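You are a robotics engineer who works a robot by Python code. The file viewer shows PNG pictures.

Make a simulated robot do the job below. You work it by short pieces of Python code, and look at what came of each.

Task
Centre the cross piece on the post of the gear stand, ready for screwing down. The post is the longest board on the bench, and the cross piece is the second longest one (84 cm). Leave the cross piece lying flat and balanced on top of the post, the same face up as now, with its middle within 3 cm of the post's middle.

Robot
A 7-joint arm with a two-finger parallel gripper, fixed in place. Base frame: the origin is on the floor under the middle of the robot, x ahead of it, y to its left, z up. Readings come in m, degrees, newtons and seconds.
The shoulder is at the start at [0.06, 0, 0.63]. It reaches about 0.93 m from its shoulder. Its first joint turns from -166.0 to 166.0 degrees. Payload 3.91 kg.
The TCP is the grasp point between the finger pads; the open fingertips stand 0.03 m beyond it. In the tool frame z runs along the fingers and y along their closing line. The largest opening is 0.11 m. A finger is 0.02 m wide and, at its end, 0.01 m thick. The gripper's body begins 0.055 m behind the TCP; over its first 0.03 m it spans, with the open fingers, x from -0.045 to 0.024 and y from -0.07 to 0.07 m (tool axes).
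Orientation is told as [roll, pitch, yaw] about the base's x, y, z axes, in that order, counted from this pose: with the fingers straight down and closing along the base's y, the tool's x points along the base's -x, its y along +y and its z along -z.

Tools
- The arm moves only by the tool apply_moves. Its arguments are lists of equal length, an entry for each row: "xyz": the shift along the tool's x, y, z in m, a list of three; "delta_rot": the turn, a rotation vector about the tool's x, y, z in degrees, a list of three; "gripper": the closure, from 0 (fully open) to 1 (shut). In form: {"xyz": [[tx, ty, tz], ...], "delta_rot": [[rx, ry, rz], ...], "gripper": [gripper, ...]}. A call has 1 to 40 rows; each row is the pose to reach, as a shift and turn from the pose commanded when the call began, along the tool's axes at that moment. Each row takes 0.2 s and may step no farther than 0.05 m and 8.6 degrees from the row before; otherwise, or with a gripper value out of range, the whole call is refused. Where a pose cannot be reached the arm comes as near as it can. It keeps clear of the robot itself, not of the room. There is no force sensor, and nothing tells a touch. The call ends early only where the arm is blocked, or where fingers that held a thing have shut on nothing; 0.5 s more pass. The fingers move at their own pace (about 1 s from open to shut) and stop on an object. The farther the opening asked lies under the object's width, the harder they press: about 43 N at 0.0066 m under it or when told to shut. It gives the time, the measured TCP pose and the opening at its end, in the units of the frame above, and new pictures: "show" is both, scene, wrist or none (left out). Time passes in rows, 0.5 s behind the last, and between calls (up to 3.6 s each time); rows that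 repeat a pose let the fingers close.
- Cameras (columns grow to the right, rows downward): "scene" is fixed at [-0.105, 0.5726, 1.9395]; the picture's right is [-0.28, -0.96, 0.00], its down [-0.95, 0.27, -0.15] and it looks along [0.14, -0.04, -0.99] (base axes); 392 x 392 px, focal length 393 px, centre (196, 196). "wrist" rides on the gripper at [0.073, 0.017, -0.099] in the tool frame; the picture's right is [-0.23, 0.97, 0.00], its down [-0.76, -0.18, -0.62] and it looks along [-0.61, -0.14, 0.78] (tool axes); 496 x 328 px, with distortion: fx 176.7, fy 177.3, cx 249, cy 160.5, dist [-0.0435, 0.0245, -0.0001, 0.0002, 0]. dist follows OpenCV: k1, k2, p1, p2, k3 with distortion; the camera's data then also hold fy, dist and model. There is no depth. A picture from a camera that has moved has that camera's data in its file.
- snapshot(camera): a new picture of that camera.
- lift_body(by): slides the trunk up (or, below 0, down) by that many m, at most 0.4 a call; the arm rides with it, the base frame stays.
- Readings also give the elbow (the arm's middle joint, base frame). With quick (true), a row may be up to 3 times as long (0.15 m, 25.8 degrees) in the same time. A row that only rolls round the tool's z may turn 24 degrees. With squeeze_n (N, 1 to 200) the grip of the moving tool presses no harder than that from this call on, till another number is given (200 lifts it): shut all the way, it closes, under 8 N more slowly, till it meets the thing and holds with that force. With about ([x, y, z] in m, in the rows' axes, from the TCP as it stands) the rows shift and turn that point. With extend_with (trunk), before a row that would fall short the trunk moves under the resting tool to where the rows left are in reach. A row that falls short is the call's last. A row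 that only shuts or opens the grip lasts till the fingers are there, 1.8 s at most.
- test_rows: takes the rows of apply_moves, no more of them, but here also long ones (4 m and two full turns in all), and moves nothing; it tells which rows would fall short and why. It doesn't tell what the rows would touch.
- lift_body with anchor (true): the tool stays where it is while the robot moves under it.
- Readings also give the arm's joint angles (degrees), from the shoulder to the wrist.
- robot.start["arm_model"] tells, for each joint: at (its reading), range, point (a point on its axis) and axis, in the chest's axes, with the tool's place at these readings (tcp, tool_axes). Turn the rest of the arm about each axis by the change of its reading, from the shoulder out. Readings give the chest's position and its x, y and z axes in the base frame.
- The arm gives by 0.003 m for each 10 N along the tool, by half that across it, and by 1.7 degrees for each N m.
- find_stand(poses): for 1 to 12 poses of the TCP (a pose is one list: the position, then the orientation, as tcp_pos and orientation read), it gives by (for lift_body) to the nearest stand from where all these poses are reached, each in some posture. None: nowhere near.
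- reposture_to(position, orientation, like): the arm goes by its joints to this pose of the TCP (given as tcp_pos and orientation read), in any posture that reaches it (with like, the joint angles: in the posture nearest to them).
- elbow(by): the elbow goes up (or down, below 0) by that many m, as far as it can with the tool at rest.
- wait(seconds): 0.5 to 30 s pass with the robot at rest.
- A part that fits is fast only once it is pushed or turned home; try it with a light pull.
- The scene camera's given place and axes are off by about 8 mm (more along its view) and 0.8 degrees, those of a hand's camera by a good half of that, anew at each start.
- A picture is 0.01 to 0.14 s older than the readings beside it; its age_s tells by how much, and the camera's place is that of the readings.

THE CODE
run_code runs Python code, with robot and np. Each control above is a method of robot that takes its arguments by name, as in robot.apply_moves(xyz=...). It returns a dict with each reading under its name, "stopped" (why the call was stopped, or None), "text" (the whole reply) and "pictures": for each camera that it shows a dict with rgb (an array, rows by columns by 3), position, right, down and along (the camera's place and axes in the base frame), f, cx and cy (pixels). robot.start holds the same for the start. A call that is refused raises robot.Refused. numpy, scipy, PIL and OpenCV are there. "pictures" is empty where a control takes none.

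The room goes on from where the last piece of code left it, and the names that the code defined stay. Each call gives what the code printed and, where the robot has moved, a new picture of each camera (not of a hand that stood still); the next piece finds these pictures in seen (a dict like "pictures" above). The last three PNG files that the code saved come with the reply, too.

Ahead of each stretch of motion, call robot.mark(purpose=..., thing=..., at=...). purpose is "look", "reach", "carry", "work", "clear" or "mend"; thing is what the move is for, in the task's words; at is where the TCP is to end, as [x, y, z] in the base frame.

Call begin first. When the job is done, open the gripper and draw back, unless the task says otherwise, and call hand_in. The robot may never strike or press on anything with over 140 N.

Request:
begin()

```text
The code runs in /workdir/runs/start0.
time_s: 0.0
tcp_pos: [0.1675, 0.2895, 0.9781]
orientation: [-0.1, -0.1, 0.0]
opening: 0.1101
joint angles: [-107.3, -5.7, -32.5, 70.2, -3.4, 114.5, 73.6]
elbow: [0.0797, 0.0006, 1.007]
trunk travel left (down, up): [-0.185, 0.005]
chest position: [-0.0, 0.0013, 0.6309]
chest axes: [[1.0, -0.0004, -0.0001], [0.0004, 1.0, -0.0022], [0.0001, 0.0022, 1.0]]
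at 0 s; pictures: scene, wrist
```

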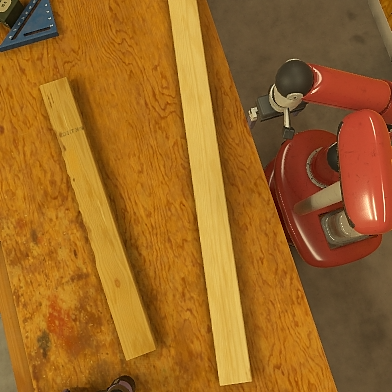

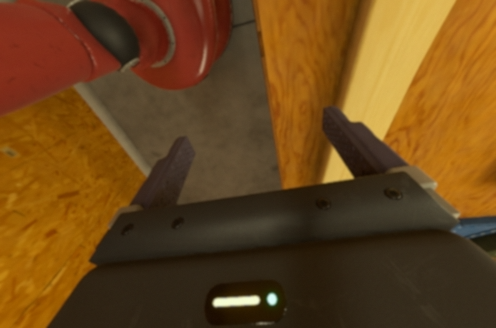

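```python
from PIL import Image
s=robot.start
for k,v in s.items():
    if k!='pictures': print(k,v)
for c,p in s['pictures'].items():
    print(c,{k:v for k,v in p.items() if k!='rgb'})
    im=Image.fromarray(p['rgb']); im.resize((im.width*3,im.height*3),Image.LANCZOS).save(c+'0.png')
```

```text
stopped None
text time_s: 0.0
tcp_pos: [0.1675, 0.2895, 0.9781]
orientation: [-0.1, -0.1, 0.0]
opening: 0.1101
joint angles: [-107.3, -5.7, -32.5, 70.2, -3.4, 114.5, 73.6]
elbow: [0.0797, 0.0006, 1.007]
trunk travel left (down, up): [-0.185, 0.005]
chest position: [-0.0, 0.0013, 0.6309]
chest axes: [[1.0, -0.0004, -0.0001], [0.0004, 1.0, -0.0022], [0.0001, 0.0022, 1.0]]
time_s 0.0
tcp_pos [0.1675, 0.2895, 0.9781]
orientation [-0.1, -0.1, 0.0]
opening 0.1101
joint angles [-107.3, -5.7, -32.5, 70.2, -3.4, 114.5, 73.6]
elbow [0.0797, 0.0006, 1.007]
trunk travel left (down, up) [-0.185, 0.005]
chest position [-0.0, 0.0013, 0.6309]
chest axes [[1.0, -0.0004, -0.0001], [0.0004, 1.0, -0.0022], [0.0001, 0.0022, 1.0]]
arm_model {'at': [-107.32, -5.7, -32.5, 70.21, -3.36, 114.5, 73.57], 'range': [[-164.0, 164.0], [-84.0, 118.0], [-147.0, 147.0], [2.0, 147.0], [-164.0, 164.0], [-115.0, 115.0], [-172.0, 172.0]], 'point': [[0.06, -0.001, -0.1673], [0.06, -0.0014, 0.0002], [0.0633, -0.0123, 0.112], [0.081, -0.0012, 0.376], [0.1072, 0.0794, 0.4566], [0.1677, 0.2842, 0.5548], [0.1677, 0.2844, 0.4848]], 'axis': [[0.0001, 0.0022, -1.0], [-0.9546, -0.2978, -0.0007], [0.0295, -0.097, 0.9948], [-0.9643, 0.2592, 0.0539], [0.2576, 0.8714, 0.4176], [-0.9591, 0.2832, 0.0006], [0.0003, 0.0032, -1.0]], 'slides': [False, False, False, False, False, False, False], 'tcp': [0.1678, 0.2848, 0.3498], 'tool_axes': [[-1.0, 0.0004, -0.0003], [0.0004, 1.0, 0.0032], [0.0003, 0.0032, -1.0]]}
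scene {'position': array([-0.105 ,  0.5726,  1.9395]), 'right': array([-0.2756, -0.9613,  0.    ]), 'down': array([-0.9506,  0.2726, -0.1482]), 'along': array([ 0.1425, -0.0409, -0.989 ]), 'f': 393.1, 'cx': 196.0, 'cy': 196.0, 'age_s': 0.072}
wrist {'position': array([0.0957, 0.3056, 1.0756]), 'right': array([ 2.294e-01,  9.734e-01, -4.000e-04]), 'down': array([ 0.7618, -0.1794,  0.6225]), 'along': array([ 0.6057, -0.1431, -0.7827]), 'f': 176.7, 'cx': 249.0, 'cy': 160.5, 'fy': 177.3, 'dist': array([-0.0435,  0.0245, -0.0001,  0.0002,  0.    ]), 'model': 'radial', 'age_s': 0.016}
at 0 s; pictures: scene0.png, wrist0.png
```

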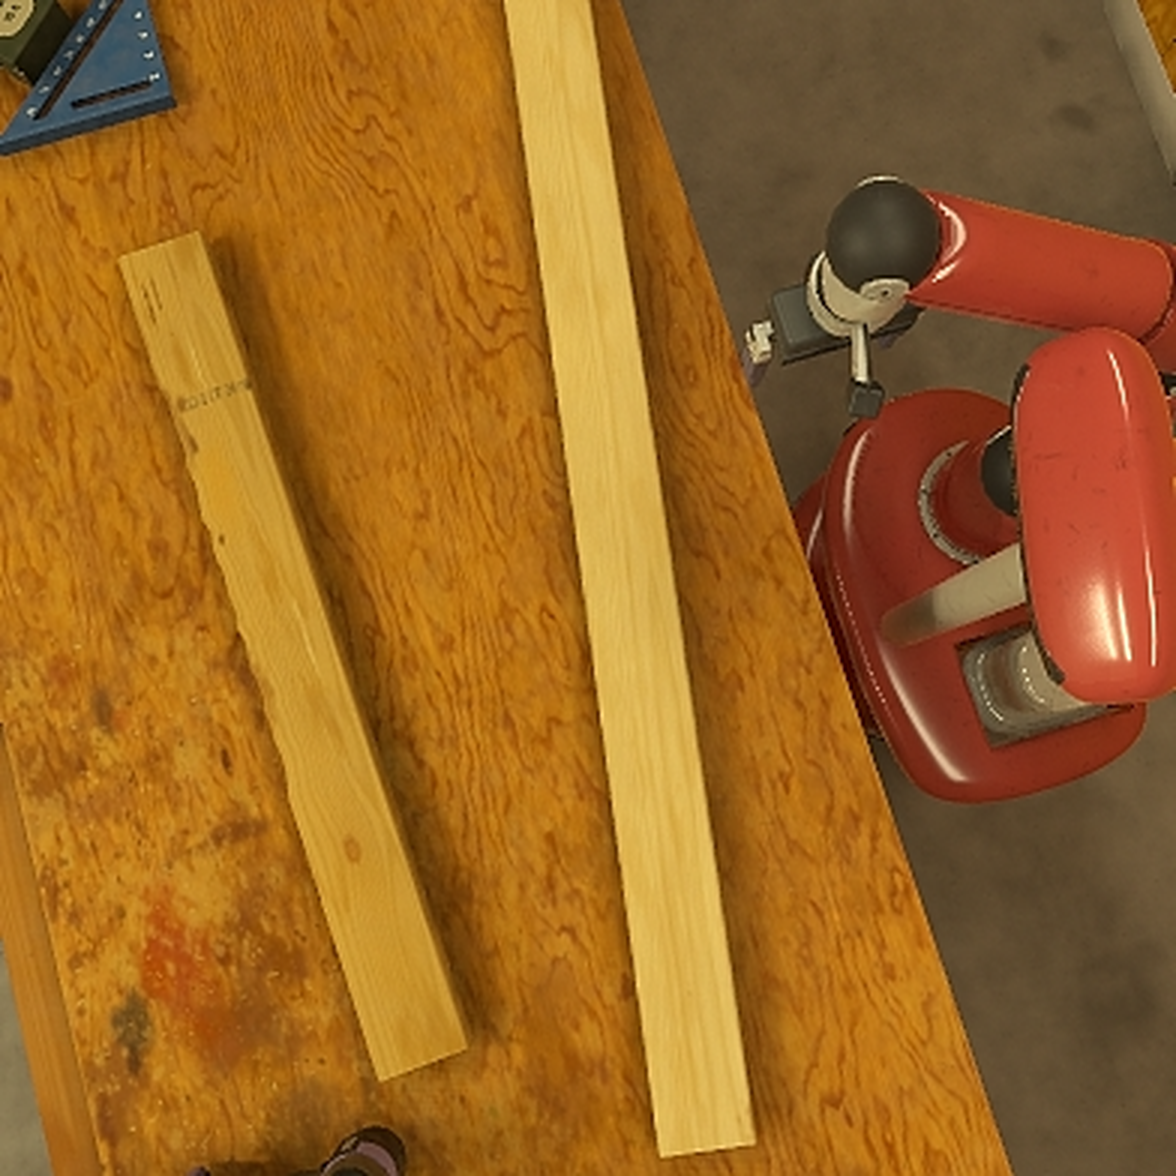

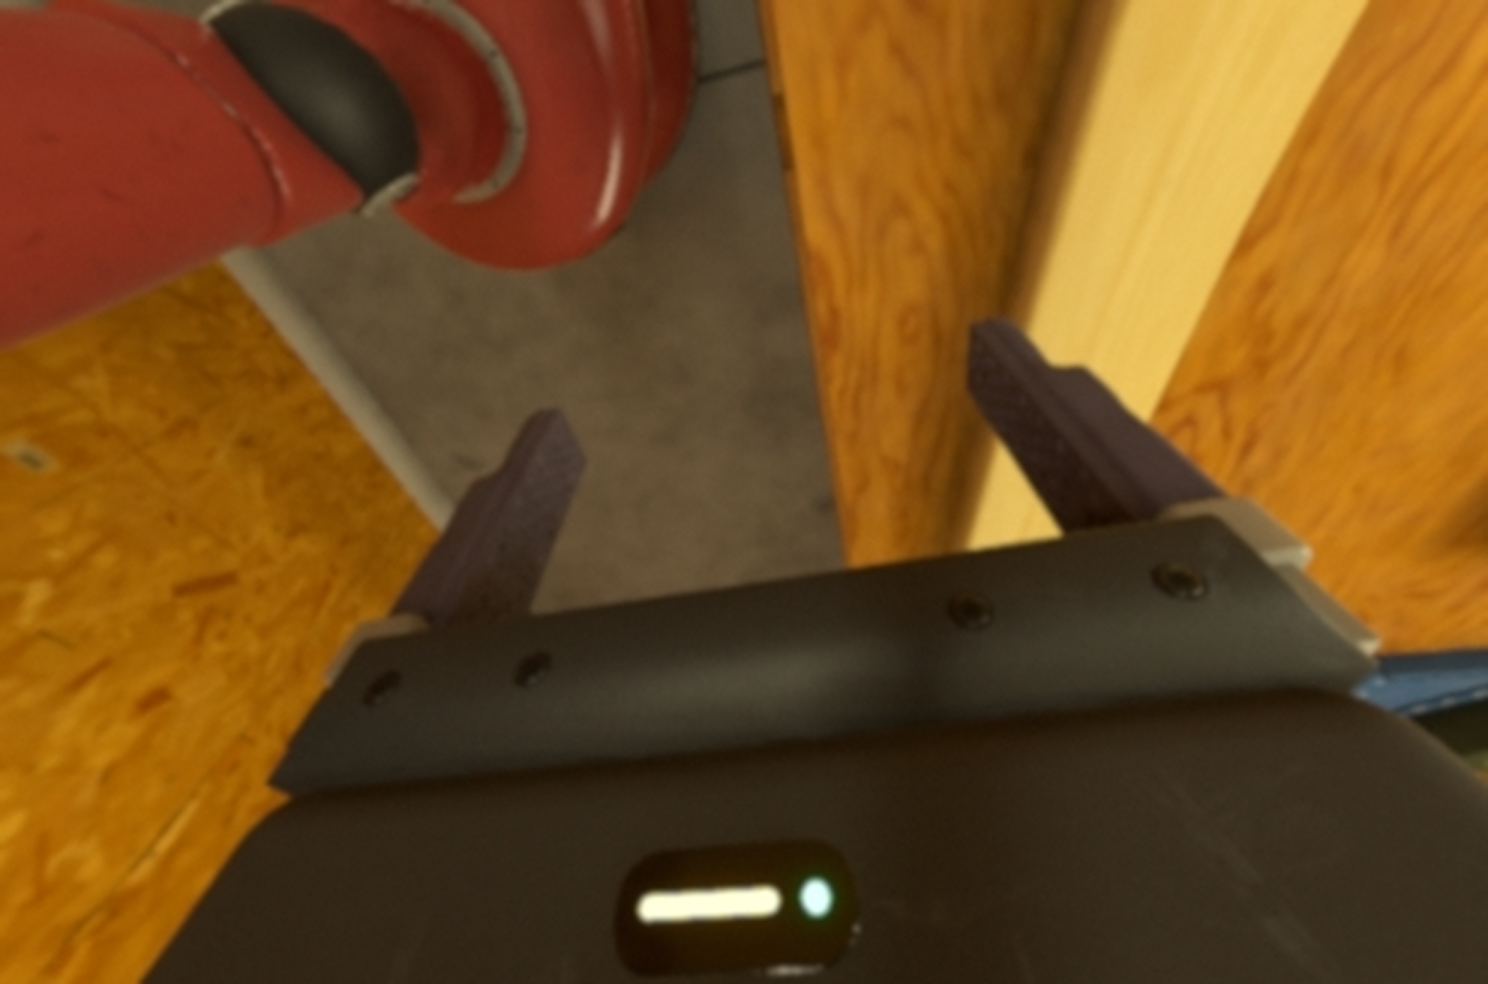

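```python
import cv2
from scipy.spatial.transform import Rotation as Rot
S0=s['pictures']['scene']; W0=s['pictures']['wrist']
def ray(p,u,v):
    if 'dist' in p and p.get('dist') is not None:
        K=np.array([[p['f'],0,p['cx']],[0,p['fy'],p['cy']],[0,0,1.]])
        x,y=cv2.undistortPointsIter(np.array([[[u,v]]],float),K,np.array(p['dist']),None,None,(cv2.TERM_CRITERIA_COUNT|cv2.TERM_CRITERIA_EPS,100,1e-9))[0,0]
    else:
        x,y=(u-p['cx'])/p['f'],(v-p['cy'])/p['f']
    return np.array(p['along'])+x*np.array(p['right'])+y*np.array(p['down'])
def onz(p,u,v,z):
    d=ray(p,u,v); o=np.array(p['position']); return o+d*(z-o[2])/d[2]
def proj(p,X):
    X=np.atleast_2d(X)-np.array(p['position'])
    c=np.stack([X@p['right'],X@p['down'],X@p['along']],1)
    if p.get('dist') is not None:
        K=np.array([[p['f'],0,p['cx']],[0,p['fy'],p['cy']],[0,0,1.]])
        return cv2.projectPoints(c,np.zeros(3),np.zeros(3),K,np.array(p['dist']))[0][:,0]
    return c[:,:2]/c[:,2:]*p['f']+[p['cx'],p['cy']]
def crop(p,u0,v0,u1,v1,k,name):
    im=Image.fromarray(p['rgb']).crop((u0,v0,u1,v1)); im=im.resize((im.width*k,im.height*k),Image.BICUBIC); im.save(name); return im
np.set_printoptions(precision=4,suppress=True)
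cp=np.array([(119,258),(199,232),(467,1048),(381,1081)])/3
pp=np.array([(503,0),(592,0),(756,1144),(661,1157)])/3
for z in [0.7,0.75,0.8,0.85,0.9]:
    C=np.array([onz(S0,*q,z) for q in cp]); P=np.array([onz(S0,*q,z) for q in pp])
    print(z,np.linalg.norm((C[0]+C[1]-C[2]-C[3])/2),np.linalg.norm(C[0]-C[1]),np.linalg.norm(C[2]-C[3]),np.linalg.norm(P[2]-P[3]))
    print(C[:,:2].tolist(),'\n',P[:,:2].round(3).tolist())
    print(' wrist post edges',[onz(W0,u/3,v/3,z)[:2].round(3).tolist() for u,v in [(1135,0),(1030,335),(1368,0),(1152,415)]])
crop(S0,25,65,95,145,12,'a.png');crop(S0,105,320,270,392,8,'b.png')
```

```text
0.7 0.9226304828991424 0.09244288771744238 0.09115824565616998 0.09519388762289648
[[0.5727568966800985, 0.9194162467535756], [0.5780713637059598, 0.8271262476758278], [-0.34183356660597, 0.7668636140251797], [-0.3485679065948797, 0.8577727687678369]] 
 [[0.757, 0.427], [0.729, 0.329], [-0.509, 0.515], [-0.494, 0.609]]
 wrist post edges [[0.117, 0.512], [0.299, 0.476], [0.15, 0.625], [0.395, 0.583]]
0.75 0.8854126336494796 0.08871384827744873 0.08748102719484806 0.0913538760205207
[[0.5454169653900582, 0.9054260794783204], [0.5505170529473491, 0.8168589524892272], [-0.3322799737618405, 0.7590272439555878], [-0.33874265824494504, 0.8462692282770004]] 
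 [[0.722, 0.433], [0.695, 0.339], [-0.492, 0.517], [-0.479, 0.608]]
 wrist post edges [[0.114, 0.484], [0.272, 0.453], [0.143, 0.582], [0.355, 0.546]]
0.8 0.8481947843998167 0.08498480883745518 0.08380380873352625 0.08751386441814492
[[0.5180770341000179, 0.8914359122030653], [0.5229627421887383, 0.8065916573026266], [-0.322726380917711, 0.751190873885996], [-0.3289174098950104, 0.8347656877861639]] 
 [[0.687, 0.439], [0.661, 0.348], [-0.476, 0.52], [-0.463, 0.606]]
 wrist post edges [[0.111, 0.457], [0.245, 0.43], [0.135, 0.54], [0.315, 0.509]]
0.85 0.810976935150154 0.08125576939746153 0.08012659027220434 0.08367385281576903
[[0.49073710280997773, 0.8774457449278101], [0.4954084314301278, 0.7963243621160261], [-0.3131727880735815, 0.7433545038164043], [-0.3190921615450758, 0.8232621472953274]] 
 [[0.653, 0.445], [0.628, 0.358], [-0.46, 0.522], [-0.447, 0.605]]
 wrist post edges [[0.109, 0.429], [0.218, 0.408], [0.128, 0.497], [0.276, 0.472]]
0.9 0.7737590859004909 0.07752672995746787 0.07644937181088243 0.07983384121339314
[[0.4633971715199373, 0.863455577652555], [0.4678541206715169, 0.7860570669294256], [-0.30361919522945197, 0.7355181337468125], [-0.3092669131951411, 0.8117586068044909]] 
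 [[0.618, 0.45], [0.594, 0.368], [-0.444, 0.524], [-0.432, 0.603]]
 wrist post edges [[0.106, 0.402], [0.191, 0.385], [0.121, 0.455], [0.236, 0.435]]
at 0 s; pictures: a.png, b.png
```

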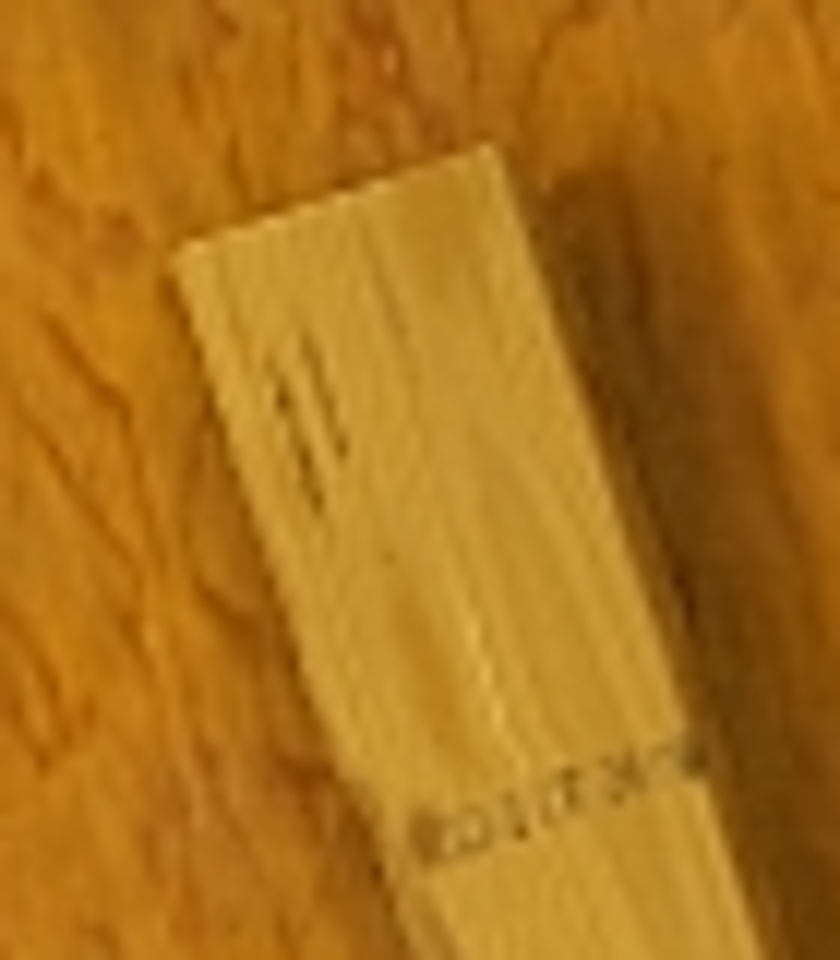

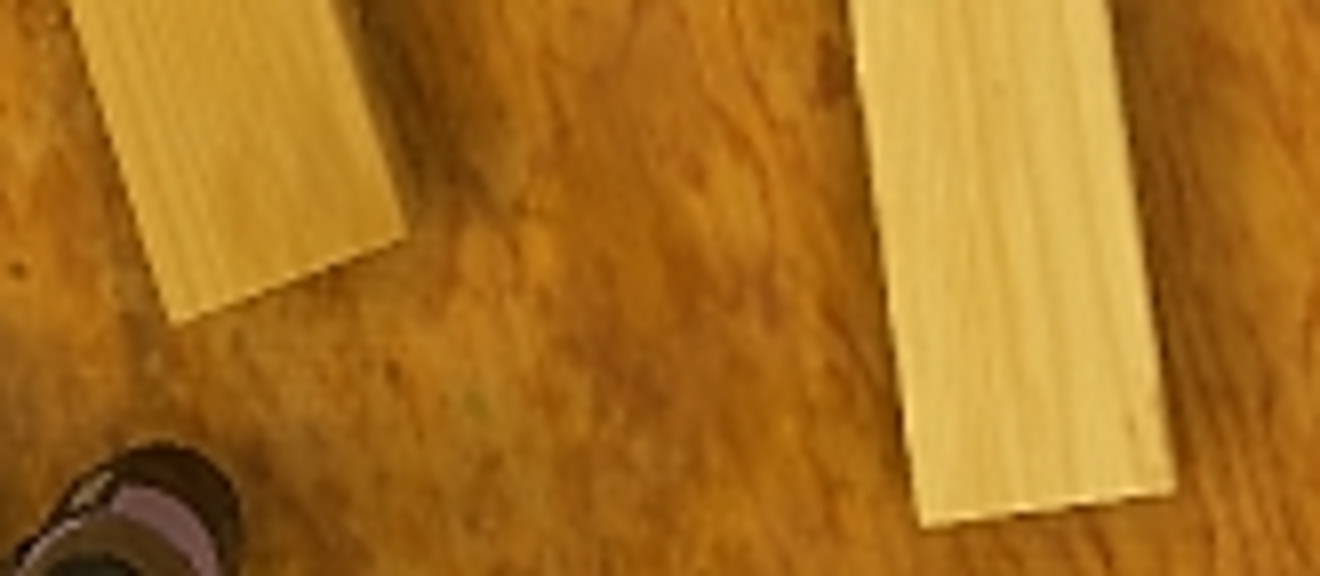

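```python
R0=np.diag([-1.,1,-1])
def Rof(o): return Rot.from_euler('xyz',o,degrees=True).as_matrix()@R0
def Oof(R): return Rot.from_matrix(R@R0.T).as_euler('xyz',degrees=True)
def Rz(a): return Rot.from_euler('z',a,degrees=True).as_matrix()
def Rx(a): return Rot.from_euler('x',a,degrees=True).as_matrix()
def Ry(a): return Rot.from_euler('y',a,degrees=True).as_matrix()
AM=s['arm_model']
def fk(q,chest=(0,0.0013,0.6309)):
    R=np.eye(3);t=np.zeros(3);pts=[]
    for i in range(7):
        a=np.array(AM['axis'][i]);a=a/np.linalg.norm(a);p=np.array(AM['point'][i])
        pts.append(R@p+t)
        Ri=Rot.from_rotvec(a*np.radians(q[i]-AM['at'][i])).as_matrix()
        t=R@(p-Ri@p)+t;R=R@Ri
    CA=np.array(s['chest axes']).T
    return CA@(R@np.array(AM['tcp'])+t)+chest, CA@R@np.array(AM['tool_axes']).T, np.array(pts)@CA.T+chest
print(fk(s['joint angles']))
for y in [0.58,0.6,0.61,0.62,0.63,0.82]:
    print(y,robot.find_stand(poses=[[0.1,y,0.81,0,0,-8]])['text'])
for yaw in [90,-90]:
  for y,z,th in [(0.80,0.837,45),(0.80,0.837,50),(0.80,0.835,55),(0.82,0.835,55),(0.82,0.835,60),(0.85,0.83,60),(0.85,0.83,65),(0.85,0.83,70)]:
    o=Oof(Rx(th)@Rz(yaw)@R0)
    print(yaw,y,th,o,robot.find_stand(poses=[[0.1,y,z,*o]])['text'])
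```

```text
(array([0.1682, 0.2867, 0.9801]), array([[-1.    ,  0.002 ,  0.0009],
       [ 0.002 ,  1.    ,  0.001 ],
       [-0.0009,  0.001 , -1.    ]]), array([[ 0.06  , -0.0001,  0.4636],
       [ 0.06  , -0.0001,  0.6311],
       [ 0.0633, -0.0108,  0.7429],
       [ 0.081 ,  0.0009,  1.0069],
       [ 0.1073,  0.0816,  1.0873],
       [ 0.168 ,  0.2866,  1.1851],
       [ 0.168 ,  0.2866,  1.1151]]))
0.58 by: None
0.6 by: None
0.61 by: None
0.62 by: None
0.63 by: None
0.82 by: None
90 0.8 45 [  0. -45.  90.] by: None
90 0.8 50 [  0. -50.  90.] by: None
90 0.8 55 [  0. -55.  90.] by: None
90 0.82 55 [  0. -55.  90.] by: None
90 0.82 60 [  0. -60.  90.] by: None
90 0.85 60 [  0. -60.  90.] by: None
90 0.85 65 [  0. -65.  90.] by: None
90 0.85 70 [  0. -70.  90.] by: None
-90 0.8 45 [  0.  45. -90.] by: None
-90 0.8 50 [  0.  50. -90.] by: None
-90 0.8 55 [  0.  55. -90.] by: None
-90 0.82 55 [  0.  55. -90.] by: None
-90 0.82 60 [  0.  60. -90.] by: None
-90 0.85 60 [  0.  60. -90.] by: None
-90 0.85 65 [  0.  65. -90.] by: None
-90 0.85 70 [  0.  70. -90.] by: None
at 0 s; pictures: scene, wrist
```

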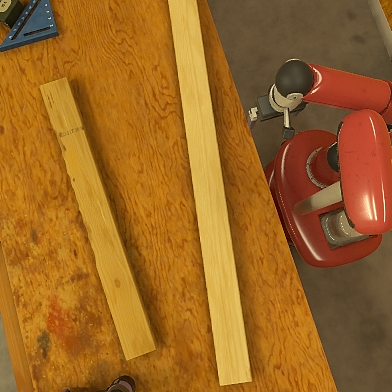

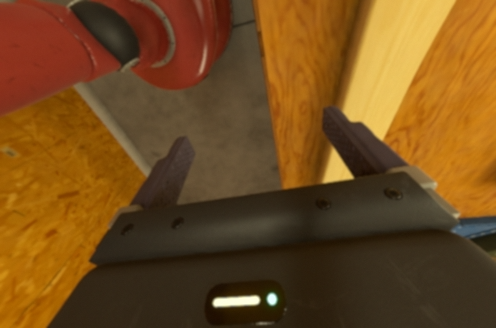

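```python
cur_p=np.array(s['tcp_pos']);cur_R=Rof(s['orientation'])
def rows(poses,g,p0=None,R_0=None):
    p0=cur_p if p0 is None else p0; R_0=cur_R if R_0 is None else R_0
    xyz=[(R_0.T@(np.array(p)-p0)).tolist() for p,R in poses]
    dr=[Rot.from_matrix(R_0.T@R).as_rotvec(degrees=True).tolist() for p,R in poses]
    g=[float(g)]*len(poses) if np.isscalar(g) else [float(a) for a in g]
    return dict(xyz=xyz,delta_rot=dr,gripper=g)
for y in [0.4,0.45,0.5,0.55,0.58,0.6,0.62,0.7]:
    r=robot.test_rows(**rows([([0.1,y,0.81],R0)],0))
    print(y,robot.find_stand(poses=[[0.1,y,0.81,0,0,-8]])['text'],'|',r['text'])
print(r)
for yaw in [90,-90]:
  for y,z,th in [(0.75,0.837,50),(0.78,0.837,50),(0.80,0.837,50),(0.80,0.835,55),(0.82,0.835,60),(0.85,0.83,65)]:
    r=robot.test_rows(**rows([([0.1,y,z],Rx(th)@Rz(yaw)@R0)],0))
    print(yaw,y,th,r['text'])
```

```text
0.4 by: 0.0 | every row is in reach
0.45 by: 0.0 | every row is in reach
0.5 by: 0.0 | every row is in reach
0.55 by: 0.0 | every row is in reach
0.58 by: None | every row is in reach
0.6 by: None | every row is in reach
0.62 by: None | would fall short: row 1 (row 1: joint 6 at its end (1 is at the shoulder); short by 0.011 m and 0.0 degrees; no clear posture reaches the last pose from here; it does with the tool turned by [21.0, 21.0, 0.0] degrees about the base axes; with extend_with the robot looks for a place from which the rows are in reach)
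0.7 by: None | would fall short: row 1 (row 1: joint 6 at its end (1 is at the shoulder); short by 0.137 m and 0.0 degrees; no clear posture reaches the last pose from here; with extend_with the robot looks for a place from which the rows are in reach)
{'stopped': None, 'text': 'would fall short: row 1 (row 1: joint 6 at its end (1 is at the shoulder); short by 0.137 m and 0.0 degrees; no clear posture reaches the last pose from here; with extend_with the robot looks for a place from which the rows are in reach)', 'would fall short': 'row 1 (row 1: joint 6 at its end (1 is at the shoulder); short by 0.137 m and 0.0 degrees; no clear posture reaches the last pose from here; with extend_with the robot looks for a place from which the rows are in reach)', 'pictures': {}}
90 0.75 50 every row is in reach
90 0.78 50 every row is in reach
90 0.8 50 would fall short: row 1 (row 1: the arm is stretched; short by 0.006 m and 1.0 degrees; no clear posture reaches the last pose from here; it does with the tool turned by [30.0, 0.0, 0.0] degrees about the base axes; with extend_with the robot looks for a place from which the rows are in reach)
90 0.8 55 every row is in reach
90 0.82 60 every row is in reach
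90 0.85 65 every row is in reach
-90 0.75 50 every row is in reach
-90 0.78 50 every row is in reach
-90 0.8 50 would fall short: row 1 (row 1: joint 7 at its end (1 is at the shoulder); short by 0.006 m and 1.0 degrees; no clear posture reaches the last pose from here; it does with the tool turned by [30.0, 0.0, 0.0] degrees about the base axes; with extend_with the robot looks for a place from which the rows are in reach)
-90 0.8 55 every row is in reach
-90 0.82 60 every row is in reach
-90 0.85 65 every row is in reach
at 0 s; pictures: scene, wrist
```

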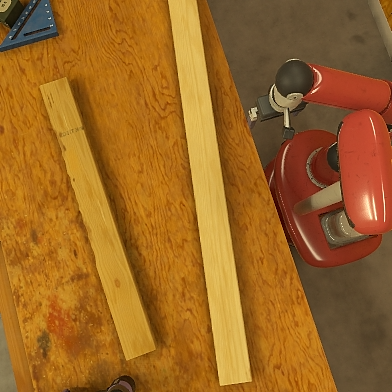

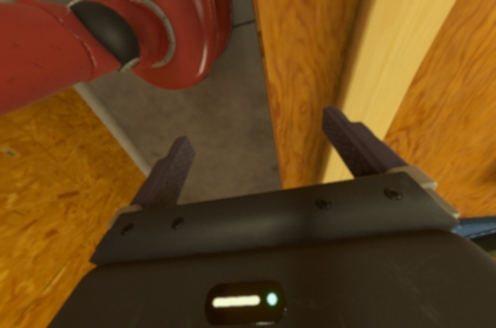

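```python
for z in [0.75,0.77,0.79,0.81]:
    print(z,[onz(S0,u/3,v/3,z)[:2] for u,v in [(623,0),(800,540),(1008,1176)]],[onz(W0,u/3,v/3,z)[:2] for u,v in [(757,0),(800,260),(845,565)]])
_,_,J=fk(s['joint angles'])
def linedist(o,d,a,b):
    n=np.cross(d,b-a);n/=np.linalg.norm(n);
    A=np.stack([d,-(b-a)],1);t=np.linalg.lstsq(A,a-o,rcond=None)[0]
    return abs((a-o)@n),t[1]*np.linalg.norm(b-a)
for u,v in [(0,350),(130,295),(270,243),(350,205),(0,10),(100,5),(190,10)]:
    print('upper',u,v,linedist(W0['position'],ray(W0,u/3,v/3),J[1],J[2]))
for u,v in [(950,195),(1150,238),(930,305),(1070,332),(830,230),(880,178)]:
    print('fore',u,v,linedist(S0['position'],ray(S0,u/3,v/3),J[5],J[4]))
def draw(p,pts,name,k=3,lines=True):
    im=cv2.resize(p['rgb'],None,fx=k,fy=k,interpolation=cv2.INTER_CUBIC).copy()
    for P in pts:
        uv=((proj(p,np.array(P))+0.5)*k).round().astype(int)
        for a in uv: cv2.circle(im,tuple(int(b) for b in a),3,(0,255,255),-1)
        if lines: cv2.polylines(im,[uv.astype(np.int32)],False,(0,255,0),1)
    Image.fromarray(im).save(name)
T=lambda v:cur_p+cur_R@np.array(v)
tips=[[T([x,y,0.03]) for x,y in [(0.01,sg*0.055),(0.01,sg*0.065),(-0.01,sg*0.065),(-0.01,sg*0.055),(0.01,sg*0.055)]] for sg in(1,-1)]
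body=[T([x,y,-0.055]) for x,y in [(0.024,.07),(0.024,0),(0.024,-.07),(-.045,-.07),(-.045,.07),(0.024,.07)]]
draw(S0,[J,body,[W0['position']]]+tips,'a.png');draw(W0,[[J[0],J[1],J[2],J[1]+(J[2]-J[1])*2.2],body]+tips,'b.png')
crop(S0,235,45,335,155,10,'c.png')
```

```text
0.75 [array([0.6857, 0.3057]), array([0.0543, 0.3006]), array([-0.5858,  0.2958])] [array([0.0734, 0.3154]), array([0.1922, 0.315 ]), array([0.4609, 0.3099])]
0.77 [array([0.6724, 0.3102]), array([0.0516, 0.3051]), array([-0.5777,  0.3004])] [array([0.0748, 0.3148]), array([0.1863, 0.3144]), array([0.4385, 0.3096])]
0.79 [array([0.6591, 0.3147]), array([0.049 , 0.3097]), array([-0.5696,  0.3051])] [array([0.0762, 0.3142]), array([0.1803, 0.3138]), array([0.416 , 0.3094])]
0.81 [array([0.6458, 0.3191]), array([0.0463, 0.3143]), array([-0.5615,  0.3098])] [array([0.0775, 0.3136]), array([0.1744, 0.3133]), array([0.3936, 0.3091])]
upper 0 350 (np.float64(0.051028167373022494), np.float64(0.23886687138427612))
upper 130 295 (np.float64(0.04767109440163925), np.float64(0.1846541320568276))
upper 270 243 (np.float64(0.04835764820184887), np.float64(0.09788893526939348))
upper 350 205 (np.float64(0.04552411498842875), np.float64(0.017913716943617663))
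upper 0 10 (np.float64(0.05170421717688776), np.float64(0.13355711368133508))
upper 100 5 (np.float64(0.05679311761257486), np.float64(0.09334341492667401))
upper 190 10 (np.float64(0.05806488722765847), np.float64(0.04783210653198831))
fore 950 195 (np.float64(0.04636509804667689), np.float64(0.03654468150474796))
fore 1150 238 (np.float64(0.05271451876647444), np.float64(0.2211016693610158))
fore 930 305 (np.float64(0.02608473420488641), np.float64(0.04895620789400636))
fore 1070 332 (np.float64(0.02418166703280668), np.float64(0.18012276524196275))
fore 830 230 (np.float64(0.0070863277443454645), np.float64(-0.046292112589144604))
fore 880 178 (np.float64(0.04553492333405113), np.float64(-0.02145596952430197))
at 0 s; pictures: a.png, b.png, c.png
```

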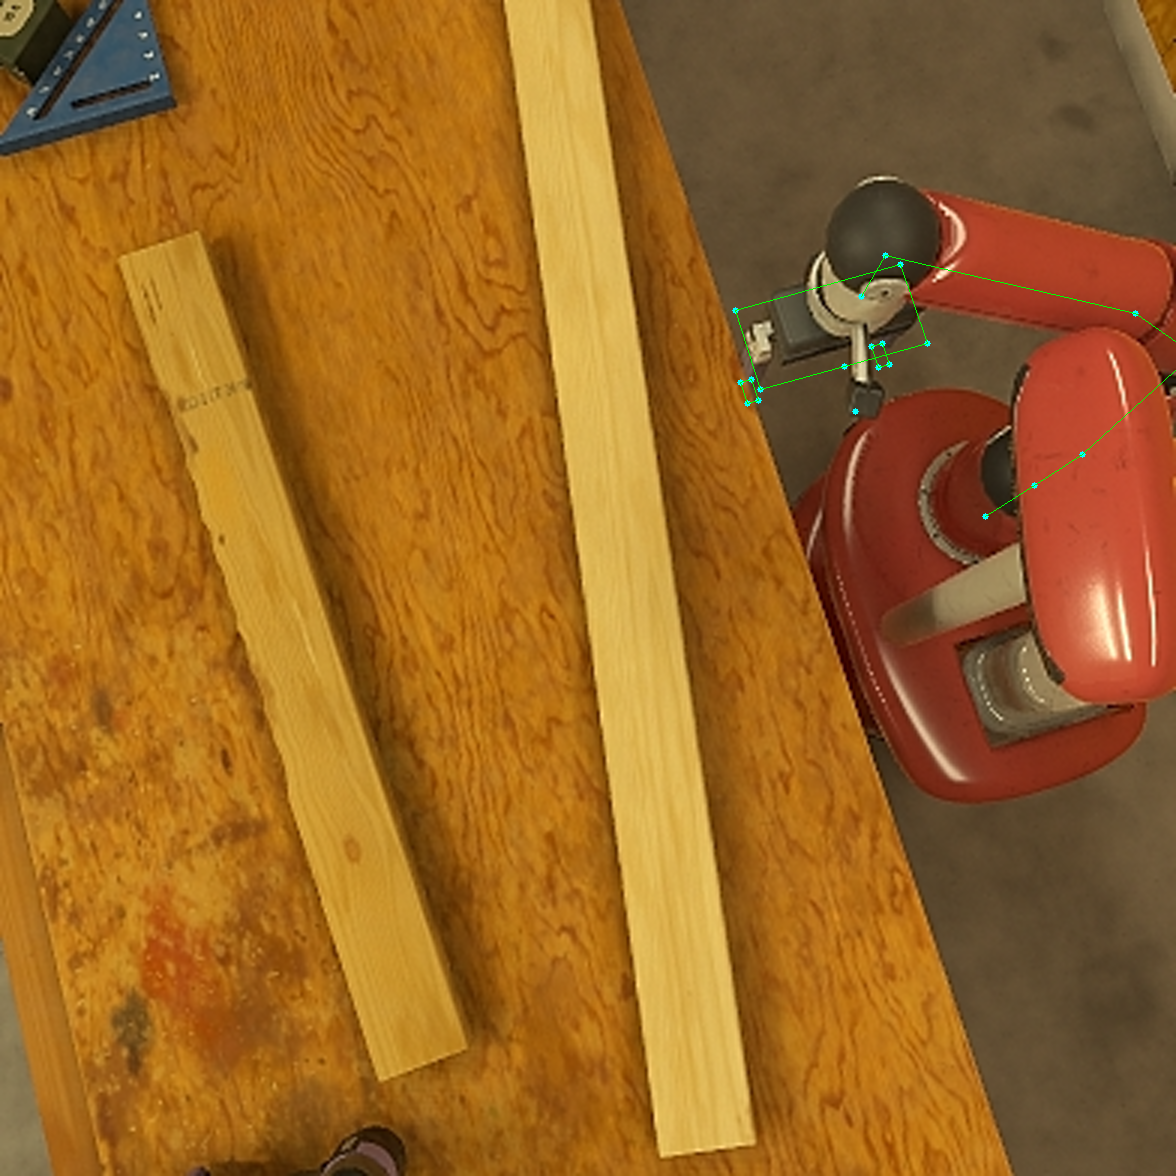

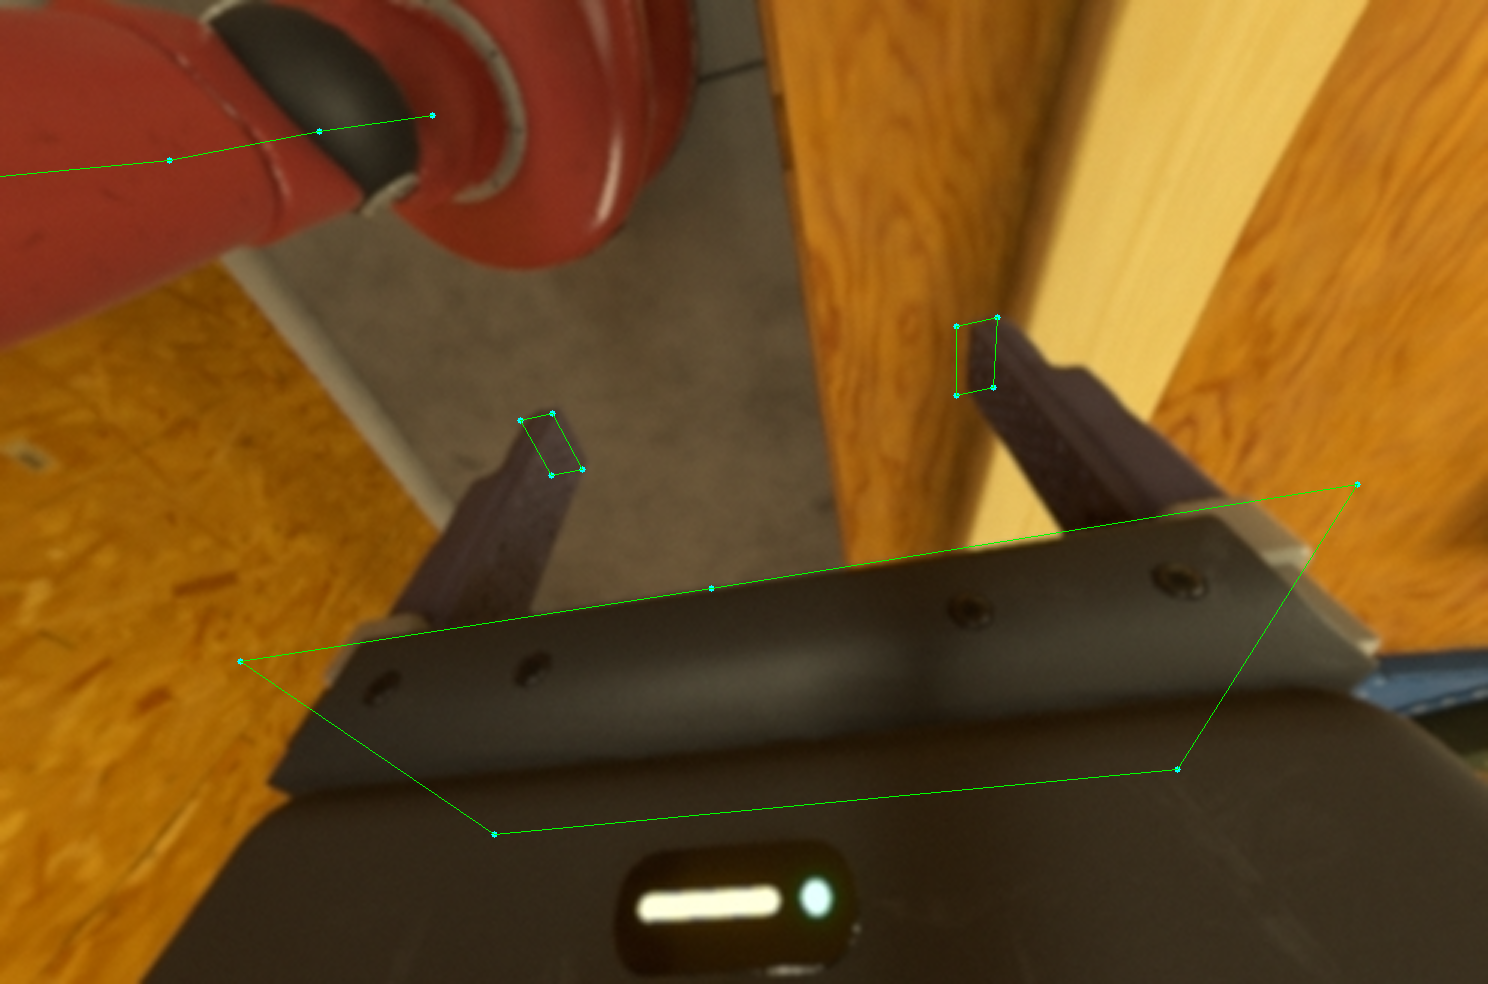

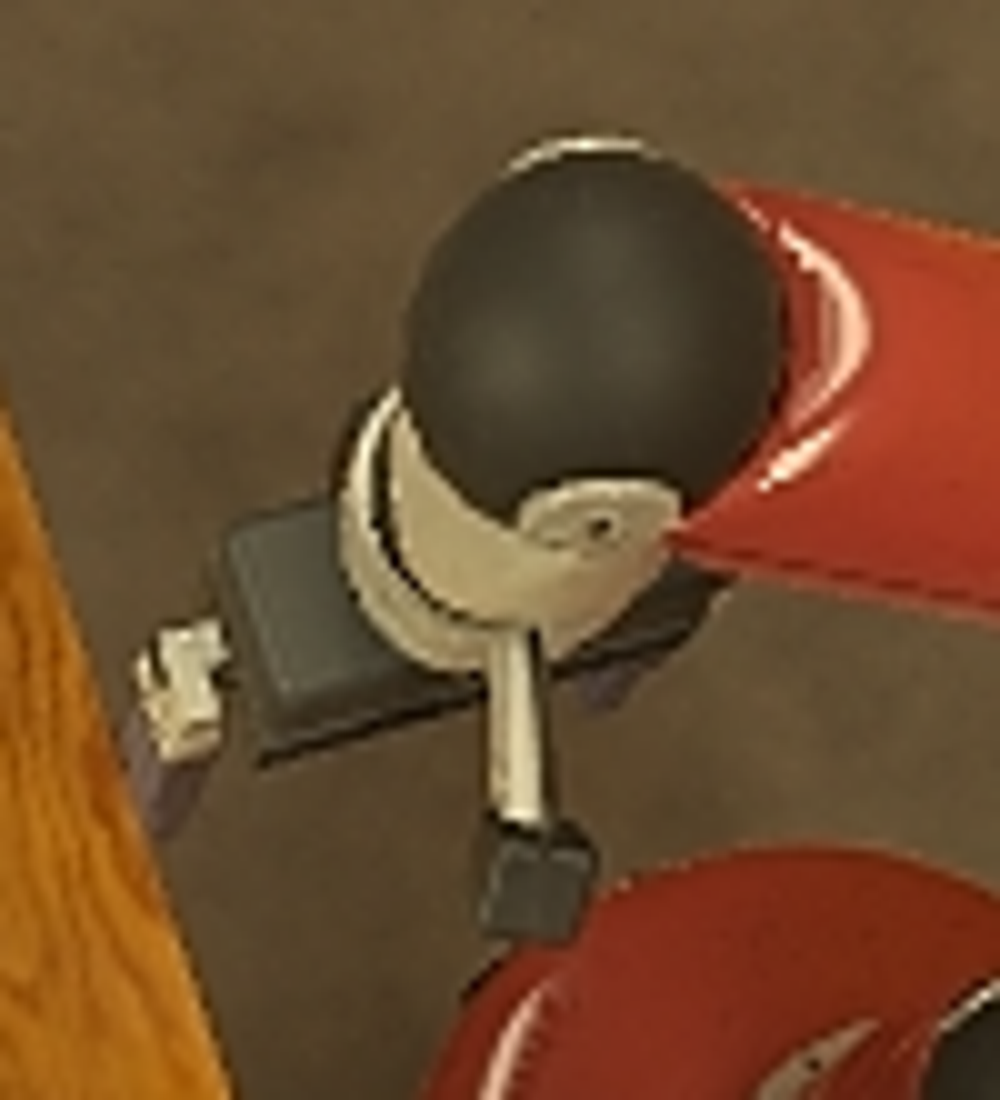

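```python
camp=cur_R.T@(W0['position']-cur_p); camR=cur_R.T@np.stack([W0['right'],W0['down'],W0['along']],1)
print(camp,camR)
def wcam(p,R):
    A=R@camR; d=dict(W0); d.update(position=np.array(p)+R@camp,right=A[:,0],down=A[:,1],along=A[:,2]); return d
gm=np.zeros((328,496),np.uint8)
poly=np.array([(130,984),(265,775),(330,660),(350,620),(385,610),(465,480),(530,403),(565,403),(592,460),(540,605),(1055,528),(962,390),(965,318),(1015,312),(1060,360),(1095,362),(1230,490),(1320,545),(1385,640),(1380,690),(1488,765),(1488,984)])/3
cv2.fillPoly(gm,[poly.round().astype(np.int32)],1)
def synth(p,R):
    c=wcam(p,R); im=np.full((328,496,3),90,np.uint8)
    def seg(a,b,col):
        X=np.linspace(a,b,200); ok=(X-c['position'])@c['along']>0.35*np.linalg.norm(X-c['position'],axis=1)
        if ok.any():
            for u,v in proj(c,X[ok]): cv2.circle(im,(int(u),int(v)),1,col,-1)
    for o in(-.043,.043):
        seg([-0.48,0.565+o,.81],[0.66,0.397+o,.81],(255,255,0)); seg([0.66,0.397+o,.81],[1.1,0.332+o,.81],(255,0,0))
        seg([-0.34,0.795+o,.81],[0.5,0.85+o,.81],(0,255,0))
    im[gm>0]//=3
    return im
ims=[]
for p,yaw,th in [([0.15,0.42,1.0],30,15),([0.14,0.48,1.0],40,20),([0.13,0.54,0.99],50,27),([0.12,0.6,0.97],62,35),([0.1,0.68,0.93],80,45),([0.085,0.78,0.86],94,55)]:
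    ims.append(synth(p,Rx(th)@Rz(yaw)@R0))
Image.fromarray(np.vstack([np.hstack(ims[:3]),np.hstack(ims[3:])])).save('a.png')
```

```text
[ 0.0716  0.0159 -0.0977] [[-0.2294 -0.7629 -0.6043]
 [ 0.9734 -0.1805 -0.1417]
 [-0.0009 -0.6209  0.784 ]]
at 0 s; pictures: a.png
```

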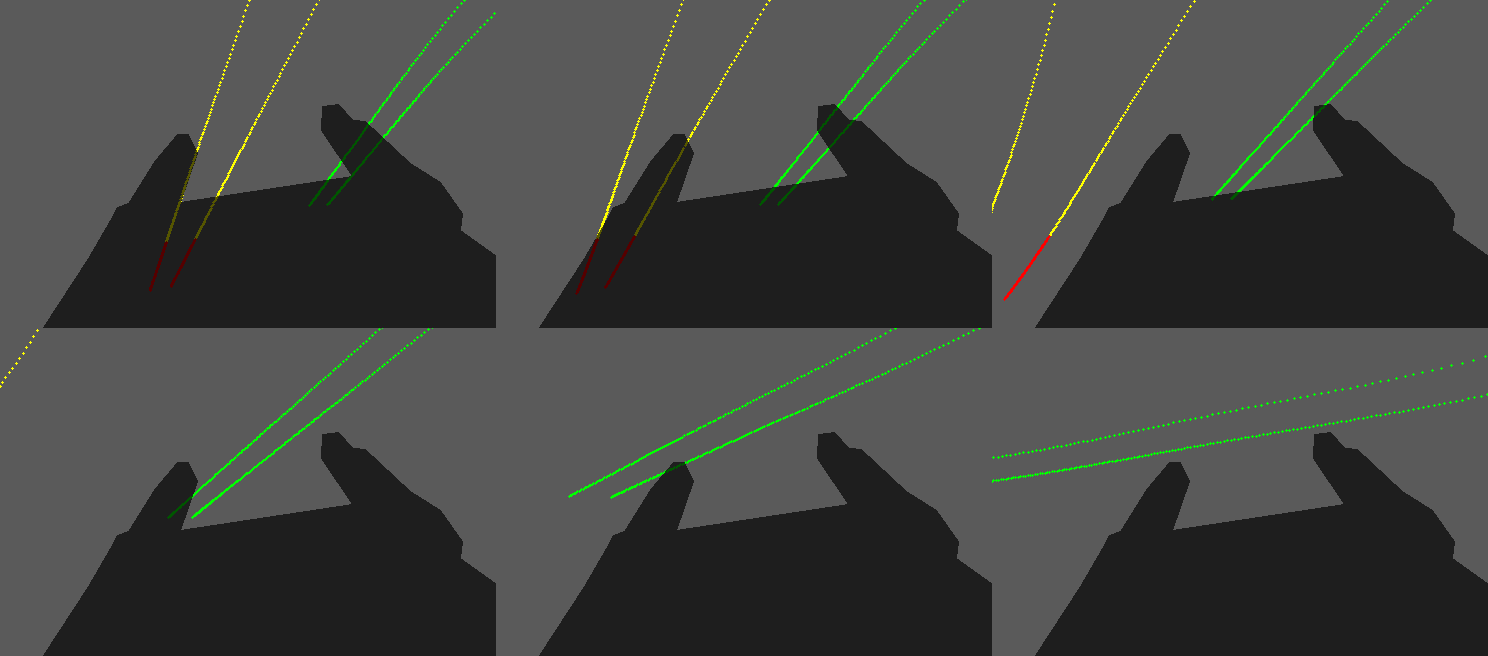

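```python
ims=[]
for p,yaw,th in [([0.16,0.42,1.0],30,18),([0.16,0.48,1.01],40,24),([0.16,0.52,1.01],45,27),([0.16,0.54,1.01],50,30),([0.16,0.52,1.02],40,32),([0.16,0.54,1.02],45,35)]:
    ims.append(synth(p,Rof([0,-th,yaw])))
Image.fromarray(np.vstack([np.hstack(ims[:3]),np.hstack(ims[3:])])).save('a.png')
```

```text
at 0 s; pictures: a.png
```

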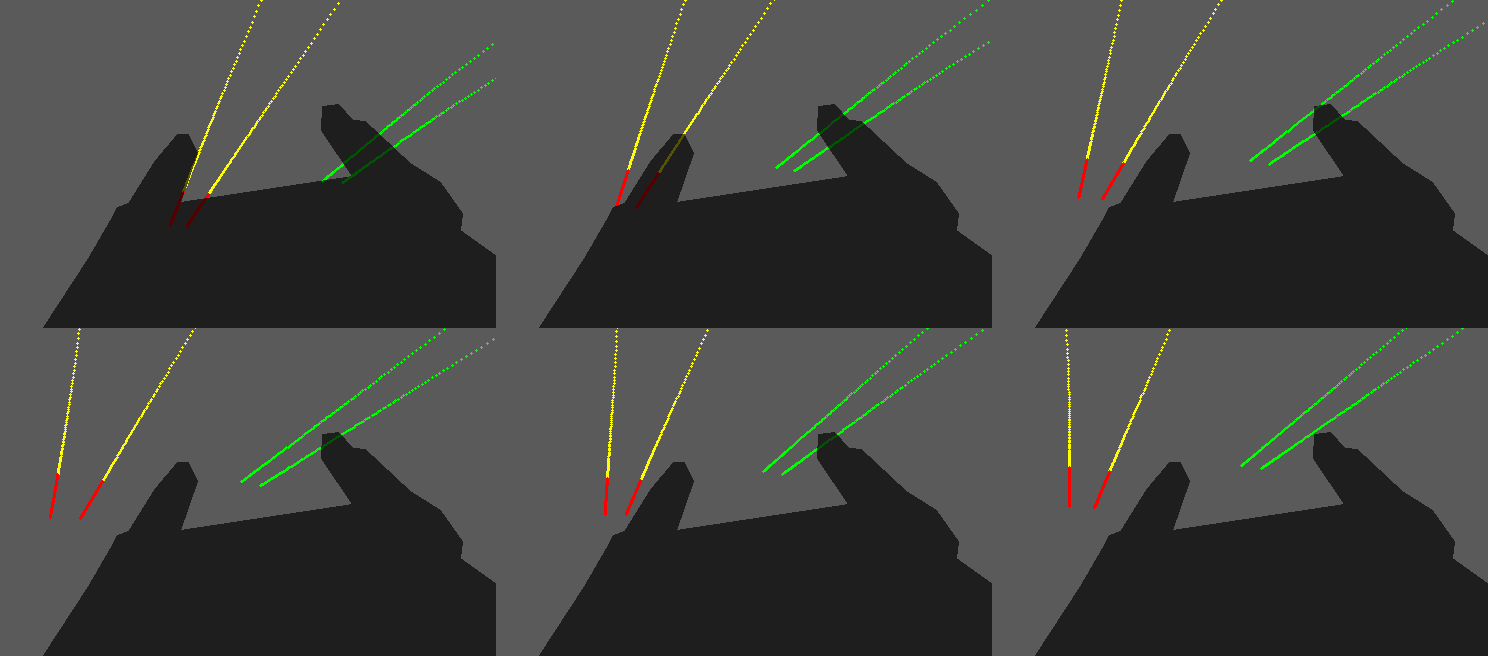

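```python
from scipy.interpolate import PchipInterpolator
def path(wps,n,ease=True):
    wps=np.array(wps,float)
    d=np.r_[0,np.cumsum(np.maximum(np.linalg.norm(np.diff(wps[:,:3],axis=0),axis=1),np.linalg.norm(np.diff(wps[:,3:],axis=0),axis=1)*0.004))]
    f=PchipInterpolator(d/d[-1],wps); t=np.arange(1,n+1)/n
    if ease: t=0.5*t+0.5*(3*t**2-2*t**3)
    return [(w[:3],Rof(w[3:])) for w in f(t)]
LOG=[]
def go(poses,g,**kw):
    global cur_p,cur_R
    r=robot.apply_moves(**rows(poses,g),show='both',**kw)
    print(r['text']); LOG.append(r)
    if r['stopped'] is None: cur_p,cur_R=np.array(poses[-1][0]),poses[-1][1]
    else: print('STOPPED',r['stopped'])
    print('cmd',cur_p,Oof(cur_R))
    return r
ps=path([[*cur_p,*Oof(cur_R)],[0.15,0.52,1.0,0,-30,45]],10)
t=robot.test_rows(**rows(ps,0));print(t['text'])
if t['text'].startswith('every'):
    robot.mark(purpose='reach',thing='cross piece',at=[0.15,0.52,1.0])
    r=go(ps,0)
    W1=r['pictures']['wrist'];S1=r['pictures']['scene']
    crop(W1,0,0,496,328,3,'a.png');crop(S1,0,0,392,392,3,'b.png')
```

```text
every row is in reach
time_s: 4.1
tcp_pos: [0.1508, 0.519, 1.0018]
orientation: [0.0, -30.0, 45.0]
opening: 0.1101
joint angles: [-84.3, 21.1, 6.7, 37.2, -23.4, 98.5, 36.9]
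elbow: [0.0714, 0.168, 0.9639]
joints allow a turn about the tool's z of: [140.0, -210.0]
trunk travel left (down, up): [-0.185, 0.005]
chest position: [-0.0004, 0.0025, 0.6299]
chest axes: [[1.0, 0.0, 0.0002], [0.0, 1.0, -0.0036], [-0.0002, 0.0036, 1.0]]
cmd [0.15 0.52 1.  ] [  0. -30.  45.]
at 4 s; pictures: scene, wrist, a.png, b.png
```

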